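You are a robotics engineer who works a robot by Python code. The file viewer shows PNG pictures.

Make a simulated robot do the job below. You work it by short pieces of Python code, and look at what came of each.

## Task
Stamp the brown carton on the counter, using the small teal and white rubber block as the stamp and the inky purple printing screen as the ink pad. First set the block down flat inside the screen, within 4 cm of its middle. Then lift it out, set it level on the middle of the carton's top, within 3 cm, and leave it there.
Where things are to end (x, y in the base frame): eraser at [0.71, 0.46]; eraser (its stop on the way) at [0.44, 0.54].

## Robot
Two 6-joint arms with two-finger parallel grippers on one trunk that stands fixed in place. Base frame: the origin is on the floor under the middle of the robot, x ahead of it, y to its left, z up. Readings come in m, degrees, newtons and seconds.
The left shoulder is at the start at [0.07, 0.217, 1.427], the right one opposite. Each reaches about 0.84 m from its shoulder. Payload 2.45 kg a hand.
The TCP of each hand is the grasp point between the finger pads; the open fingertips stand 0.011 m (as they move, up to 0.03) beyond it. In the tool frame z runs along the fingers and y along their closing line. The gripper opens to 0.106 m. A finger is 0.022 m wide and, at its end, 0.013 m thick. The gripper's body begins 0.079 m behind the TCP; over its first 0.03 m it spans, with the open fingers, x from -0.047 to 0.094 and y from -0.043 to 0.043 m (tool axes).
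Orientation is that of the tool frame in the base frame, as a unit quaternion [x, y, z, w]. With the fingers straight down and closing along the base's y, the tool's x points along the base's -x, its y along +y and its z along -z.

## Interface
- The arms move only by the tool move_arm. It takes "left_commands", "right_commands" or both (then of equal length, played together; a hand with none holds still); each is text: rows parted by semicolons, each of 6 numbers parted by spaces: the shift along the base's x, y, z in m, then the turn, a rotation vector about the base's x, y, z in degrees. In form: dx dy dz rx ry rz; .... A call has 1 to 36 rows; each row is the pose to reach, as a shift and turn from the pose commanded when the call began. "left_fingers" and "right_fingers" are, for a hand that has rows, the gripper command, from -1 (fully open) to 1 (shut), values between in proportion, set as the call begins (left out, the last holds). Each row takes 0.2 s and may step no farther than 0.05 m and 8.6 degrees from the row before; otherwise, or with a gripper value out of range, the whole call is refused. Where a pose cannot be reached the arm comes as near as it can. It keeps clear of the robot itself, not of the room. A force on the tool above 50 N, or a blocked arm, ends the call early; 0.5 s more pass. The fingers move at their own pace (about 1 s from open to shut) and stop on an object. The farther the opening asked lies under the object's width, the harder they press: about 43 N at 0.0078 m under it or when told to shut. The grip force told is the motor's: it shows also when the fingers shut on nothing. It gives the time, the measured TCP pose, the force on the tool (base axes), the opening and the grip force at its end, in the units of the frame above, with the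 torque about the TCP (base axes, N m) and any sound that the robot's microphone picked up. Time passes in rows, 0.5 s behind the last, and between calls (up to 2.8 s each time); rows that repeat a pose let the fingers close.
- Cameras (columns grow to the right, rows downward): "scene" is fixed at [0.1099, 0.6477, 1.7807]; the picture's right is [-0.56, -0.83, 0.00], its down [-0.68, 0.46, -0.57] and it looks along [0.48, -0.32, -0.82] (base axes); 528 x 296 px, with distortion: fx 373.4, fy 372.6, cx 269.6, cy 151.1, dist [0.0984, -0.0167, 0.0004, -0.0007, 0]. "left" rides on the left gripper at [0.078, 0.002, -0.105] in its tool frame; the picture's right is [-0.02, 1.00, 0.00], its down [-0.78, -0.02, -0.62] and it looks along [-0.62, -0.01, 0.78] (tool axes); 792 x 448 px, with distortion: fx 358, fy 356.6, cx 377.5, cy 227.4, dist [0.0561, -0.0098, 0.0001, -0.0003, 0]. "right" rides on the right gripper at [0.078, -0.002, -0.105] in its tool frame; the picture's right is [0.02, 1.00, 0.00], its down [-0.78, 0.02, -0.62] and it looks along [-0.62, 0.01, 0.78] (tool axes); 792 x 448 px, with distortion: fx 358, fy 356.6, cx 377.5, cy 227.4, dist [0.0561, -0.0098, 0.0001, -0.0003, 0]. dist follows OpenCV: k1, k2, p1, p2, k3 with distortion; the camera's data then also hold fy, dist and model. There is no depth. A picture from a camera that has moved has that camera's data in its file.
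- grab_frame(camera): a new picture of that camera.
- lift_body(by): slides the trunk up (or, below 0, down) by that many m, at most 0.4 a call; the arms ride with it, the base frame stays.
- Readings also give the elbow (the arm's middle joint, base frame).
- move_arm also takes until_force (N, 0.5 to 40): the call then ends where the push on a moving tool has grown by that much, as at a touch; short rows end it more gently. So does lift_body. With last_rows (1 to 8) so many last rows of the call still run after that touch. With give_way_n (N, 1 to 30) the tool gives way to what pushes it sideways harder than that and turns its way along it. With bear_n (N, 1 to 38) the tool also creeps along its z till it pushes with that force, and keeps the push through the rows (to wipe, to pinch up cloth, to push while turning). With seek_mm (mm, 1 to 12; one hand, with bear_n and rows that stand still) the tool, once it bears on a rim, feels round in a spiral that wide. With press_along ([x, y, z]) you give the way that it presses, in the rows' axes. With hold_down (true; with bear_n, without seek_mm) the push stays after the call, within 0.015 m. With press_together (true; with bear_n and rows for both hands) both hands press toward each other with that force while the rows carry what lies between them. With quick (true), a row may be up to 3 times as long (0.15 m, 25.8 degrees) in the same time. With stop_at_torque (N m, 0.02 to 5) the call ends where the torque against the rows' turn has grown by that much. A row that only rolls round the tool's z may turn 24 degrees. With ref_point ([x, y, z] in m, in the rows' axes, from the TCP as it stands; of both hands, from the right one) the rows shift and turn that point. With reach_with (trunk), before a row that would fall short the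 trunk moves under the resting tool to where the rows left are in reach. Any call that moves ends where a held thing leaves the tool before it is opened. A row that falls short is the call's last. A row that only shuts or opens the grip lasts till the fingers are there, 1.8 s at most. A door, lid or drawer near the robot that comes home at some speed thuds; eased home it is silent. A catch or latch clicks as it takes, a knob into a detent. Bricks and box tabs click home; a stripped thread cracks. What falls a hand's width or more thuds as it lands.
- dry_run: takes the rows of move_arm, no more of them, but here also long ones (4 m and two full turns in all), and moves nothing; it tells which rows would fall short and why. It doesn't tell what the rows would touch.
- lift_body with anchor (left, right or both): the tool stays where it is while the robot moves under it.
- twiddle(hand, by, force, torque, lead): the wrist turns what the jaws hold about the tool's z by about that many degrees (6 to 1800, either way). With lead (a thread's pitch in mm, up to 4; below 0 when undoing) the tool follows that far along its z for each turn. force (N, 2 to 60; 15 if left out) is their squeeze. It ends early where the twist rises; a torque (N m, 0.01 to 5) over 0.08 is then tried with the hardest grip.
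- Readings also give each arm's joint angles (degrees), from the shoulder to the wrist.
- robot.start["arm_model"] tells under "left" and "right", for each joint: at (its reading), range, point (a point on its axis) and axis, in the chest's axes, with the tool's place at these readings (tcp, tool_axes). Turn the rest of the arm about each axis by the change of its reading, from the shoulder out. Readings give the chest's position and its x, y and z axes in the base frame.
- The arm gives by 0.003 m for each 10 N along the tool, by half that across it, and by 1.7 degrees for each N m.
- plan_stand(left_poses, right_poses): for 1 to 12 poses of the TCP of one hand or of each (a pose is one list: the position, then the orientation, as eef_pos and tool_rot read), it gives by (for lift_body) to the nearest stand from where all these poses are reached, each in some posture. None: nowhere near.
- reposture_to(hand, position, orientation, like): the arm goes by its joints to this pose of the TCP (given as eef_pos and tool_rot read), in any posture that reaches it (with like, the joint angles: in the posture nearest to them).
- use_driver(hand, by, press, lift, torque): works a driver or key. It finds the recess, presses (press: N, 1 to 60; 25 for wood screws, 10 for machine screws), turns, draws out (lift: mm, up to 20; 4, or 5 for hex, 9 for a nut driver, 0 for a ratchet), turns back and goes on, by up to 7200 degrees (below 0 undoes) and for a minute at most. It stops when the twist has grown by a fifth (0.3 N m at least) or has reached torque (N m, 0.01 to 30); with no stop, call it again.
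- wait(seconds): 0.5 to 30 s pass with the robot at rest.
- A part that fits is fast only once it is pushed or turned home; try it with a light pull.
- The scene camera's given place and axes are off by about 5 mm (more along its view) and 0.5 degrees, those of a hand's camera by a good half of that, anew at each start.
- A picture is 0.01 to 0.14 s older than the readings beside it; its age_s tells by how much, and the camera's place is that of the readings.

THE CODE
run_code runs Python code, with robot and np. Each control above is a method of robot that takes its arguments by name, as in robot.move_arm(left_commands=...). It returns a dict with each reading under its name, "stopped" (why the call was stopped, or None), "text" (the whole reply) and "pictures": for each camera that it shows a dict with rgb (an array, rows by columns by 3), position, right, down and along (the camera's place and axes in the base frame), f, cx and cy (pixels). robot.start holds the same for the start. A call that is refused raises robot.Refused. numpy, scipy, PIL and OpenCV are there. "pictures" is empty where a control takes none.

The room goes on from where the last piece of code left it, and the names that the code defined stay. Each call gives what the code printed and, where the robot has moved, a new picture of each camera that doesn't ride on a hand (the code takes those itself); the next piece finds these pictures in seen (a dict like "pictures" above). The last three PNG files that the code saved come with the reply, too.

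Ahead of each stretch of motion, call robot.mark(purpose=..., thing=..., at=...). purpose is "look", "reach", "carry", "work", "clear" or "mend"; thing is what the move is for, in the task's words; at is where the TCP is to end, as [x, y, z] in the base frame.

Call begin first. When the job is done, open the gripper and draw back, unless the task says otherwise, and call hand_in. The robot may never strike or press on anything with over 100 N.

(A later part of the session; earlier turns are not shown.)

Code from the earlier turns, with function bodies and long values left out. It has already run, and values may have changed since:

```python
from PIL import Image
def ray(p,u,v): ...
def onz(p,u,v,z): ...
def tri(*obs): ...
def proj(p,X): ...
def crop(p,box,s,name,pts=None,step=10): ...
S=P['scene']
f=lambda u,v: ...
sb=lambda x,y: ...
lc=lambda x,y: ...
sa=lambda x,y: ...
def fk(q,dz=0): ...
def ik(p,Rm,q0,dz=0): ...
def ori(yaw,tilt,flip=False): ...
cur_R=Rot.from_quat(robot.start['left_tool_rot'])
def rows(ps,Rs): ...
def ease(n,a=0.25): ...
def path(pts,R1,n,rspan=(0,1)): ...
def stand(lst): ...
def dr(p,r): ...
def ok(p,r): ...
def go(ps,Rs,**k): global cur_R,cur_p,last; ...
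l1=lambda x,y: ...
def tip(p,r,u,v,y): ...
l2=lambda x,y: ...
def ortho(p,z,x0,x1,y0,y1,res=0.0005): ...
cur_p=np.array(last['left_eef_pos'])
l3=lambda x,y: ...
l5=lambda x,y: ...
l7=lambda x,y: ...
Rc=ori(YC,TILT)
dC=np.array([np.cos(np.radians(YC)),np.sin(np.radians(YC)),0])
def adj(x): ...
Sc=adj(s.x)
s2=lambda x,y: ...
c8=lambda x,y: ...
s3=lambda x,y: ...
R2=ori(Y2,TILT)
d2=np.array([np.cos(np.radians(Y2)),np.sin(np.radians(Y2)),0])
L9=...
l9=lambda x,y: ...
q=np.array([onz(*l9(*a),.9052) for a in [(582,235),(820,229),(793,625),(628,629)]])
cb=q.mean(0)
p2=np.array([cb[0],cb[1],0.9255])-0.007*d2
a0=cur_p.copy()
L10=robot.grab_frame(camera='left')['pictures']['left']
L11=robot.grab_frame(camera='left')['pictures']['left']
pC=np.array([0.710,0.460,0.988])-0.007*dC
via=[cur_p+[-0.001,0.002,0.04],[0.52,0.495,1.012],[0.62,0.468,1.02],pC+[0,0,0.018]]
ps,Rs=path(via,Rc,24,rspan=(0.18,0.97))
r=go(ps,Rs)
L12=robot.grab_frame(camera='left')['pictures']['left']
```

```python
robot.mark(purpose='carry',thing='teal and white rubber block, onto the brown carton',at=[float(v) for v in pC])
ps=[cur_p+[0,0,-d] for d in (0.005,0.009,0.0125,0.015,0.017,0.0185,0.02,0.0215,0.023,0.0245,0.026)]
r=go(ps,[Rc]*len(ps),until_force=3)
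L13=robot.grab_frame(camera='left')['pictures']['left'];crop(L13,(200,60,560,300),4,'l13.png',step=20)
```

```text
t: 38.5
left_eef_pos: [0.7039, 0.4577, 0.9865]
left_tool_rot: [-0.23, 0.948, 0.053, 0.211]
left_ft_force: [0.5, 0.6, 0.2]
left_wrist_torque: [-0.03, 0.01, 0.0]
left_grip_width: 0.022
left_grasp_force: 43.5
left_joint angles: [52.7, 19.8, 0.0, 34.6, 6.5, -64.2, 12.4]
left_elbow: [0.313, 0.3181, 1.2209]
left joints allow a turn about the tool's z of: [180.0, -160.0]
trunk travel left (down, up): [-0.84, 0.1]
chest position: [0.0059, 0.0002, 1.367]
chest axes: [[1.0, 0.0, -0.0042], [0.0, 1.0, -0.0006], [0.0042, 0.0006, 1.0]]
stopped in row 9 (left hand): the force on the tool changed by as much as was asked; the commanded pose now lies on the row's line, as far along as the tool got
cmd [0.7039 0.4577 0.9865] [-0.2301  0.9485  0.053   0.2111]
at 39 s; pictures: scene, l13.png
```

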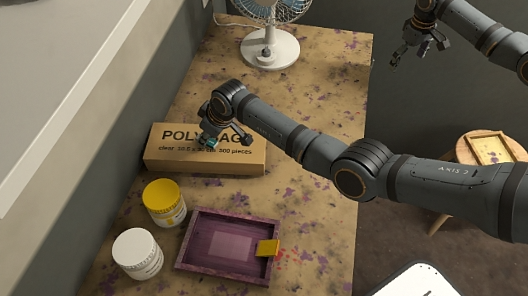

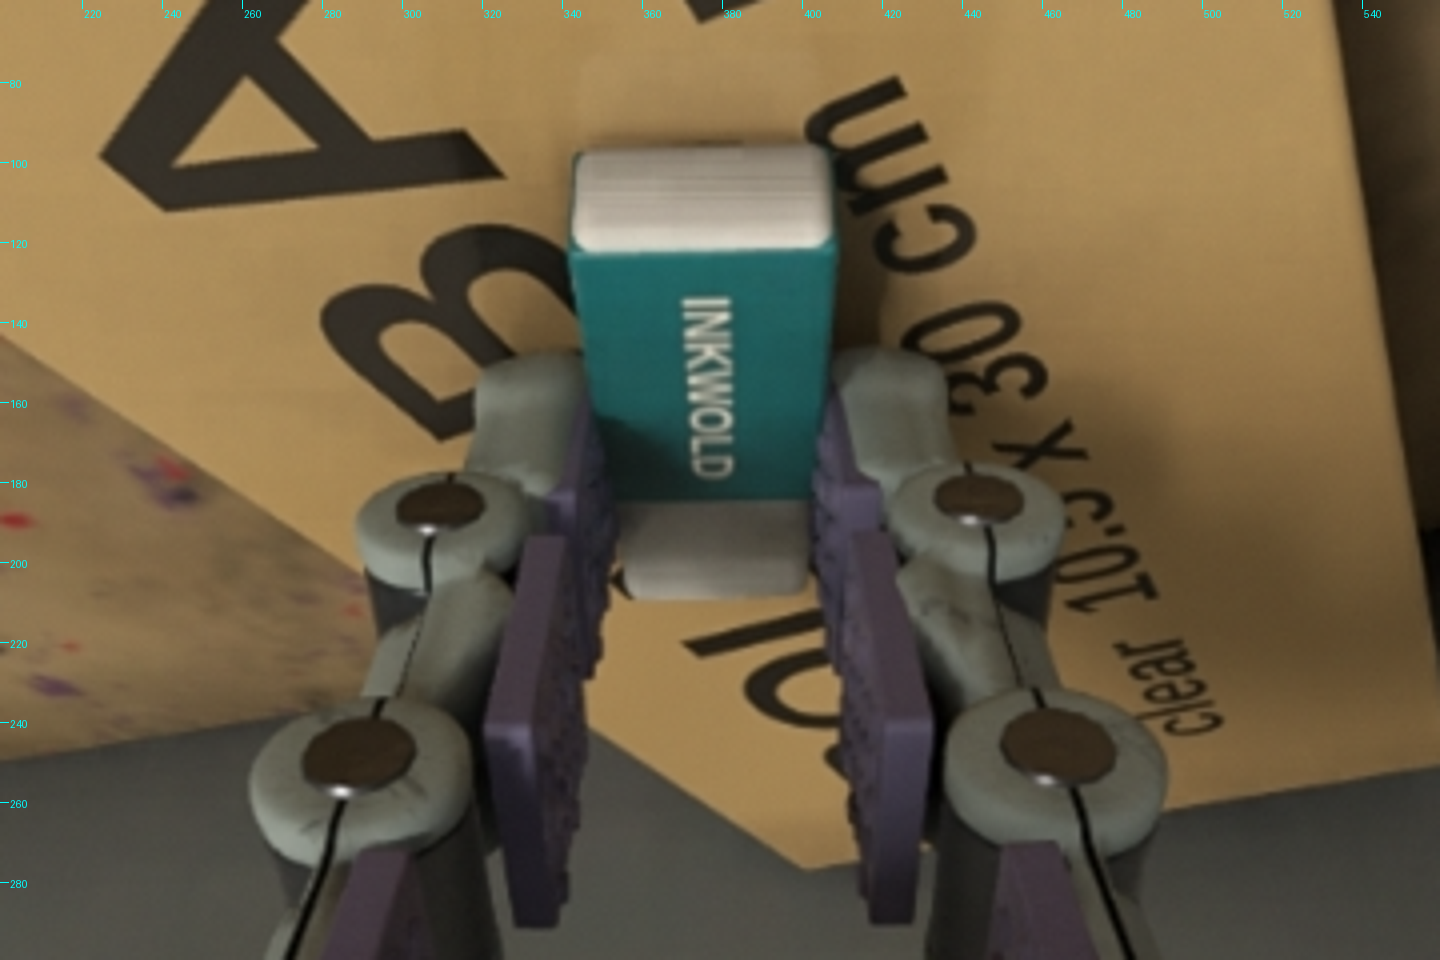

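```python
end=np.array([0.62,0.40,1.10])
ps,Rs=path([cur_p+[-0.008,-0.004,0.04],end],cur_R,9)
ps=[cur_p.copy()]*3+ps;Rs=[cur_R]*3+Rs
t=robot.dry_run(left_commands=rows(ps,Rs))['text'];print(t)
if t.startswith('every'):
    robot.mark(purpose='clear',thing='teal and white rubber block',at=[float(v) for v in end])
    r=go(ps,Rs,left_fingers=-1.0)
fr=[robot.grab_frame(camera='scene')['pictures']['scene'] for _ in range(4)]
Sc['rgb']=np.mean([f_['rgb'] for f_ in fr],0).astype(np.uint8)
crop(Sc,(135,110,275,185),9,'a.png',pts=[proj(Sc,(0.71,0.46,0.964))])
Image.fromarray(np.vstack([S['rgb'],Sc['rgb']])).resize((1056,1184),Image.LANCZOS).save('b.png')
```

```text
every row is in reach
t: 43.0
left_eef_pos: [0.6205, 0.3997, 1.1]
left_tool_rot: [-0.231, 0.949, 0.052, 0.209]
left_ft_force: [0.3, -0.3, 0.2]
left_wrist_torque: [0.0, 0.0, -0.02]
left_grip_width: 0.1054
left_grasp_force: 0.1
left_joint angles: [33.5, 24.0, 0.0, 87.2, 12.3, -98.1, 22.3]
left_elbow: [0.2461, 0.338, 1.156]
left joints allow a turn about the tool's z of: [190.0, -150.0]
trunk travel left (down, up): [-0.84, 0.1]
chest position: [0.0053, 0.0002, 1.3671]
chest axes: [[1.0, 0.0, -0.0038], [0.0, 1.0, -0.0007], [0.0038, 0.0007, 1.0]]
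cmd [0.62 0.4  1.1 ] [-0.2301  0.9485  0.053   0.2111]
at 43 s; pictures: scene, a.png, b.png
```

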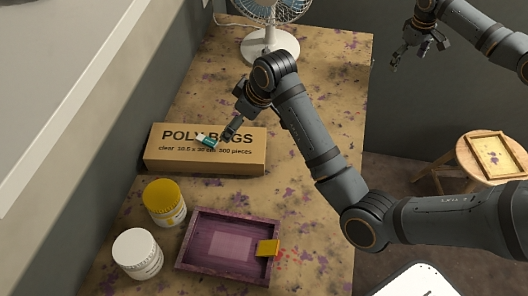

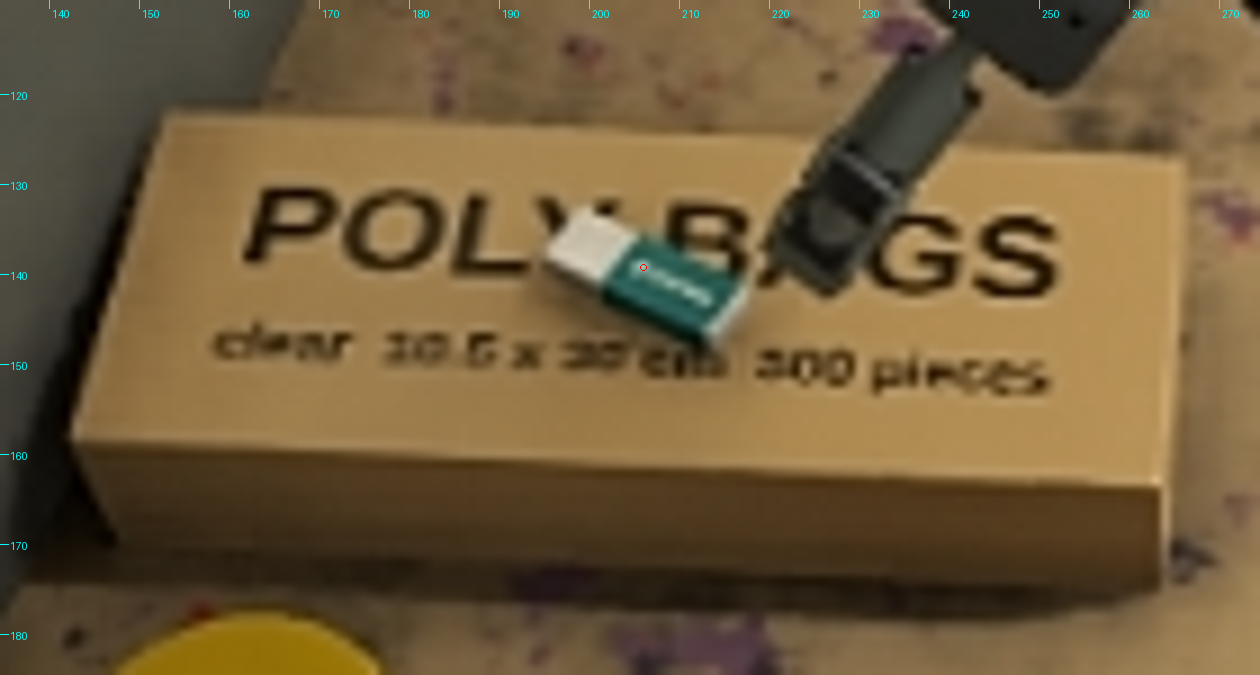

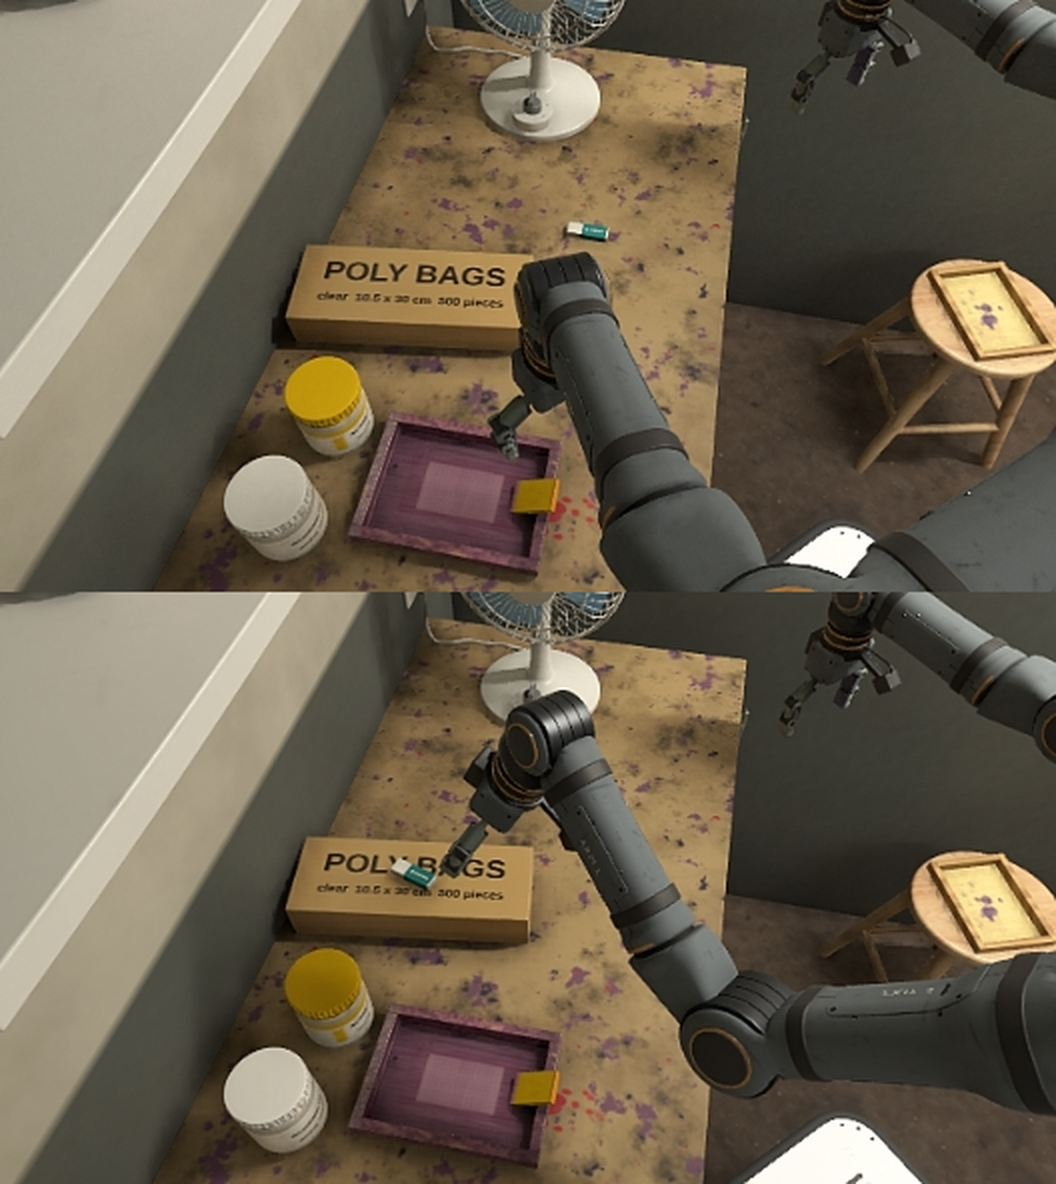

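Request:
hand_in()

```text
Handed in.
```

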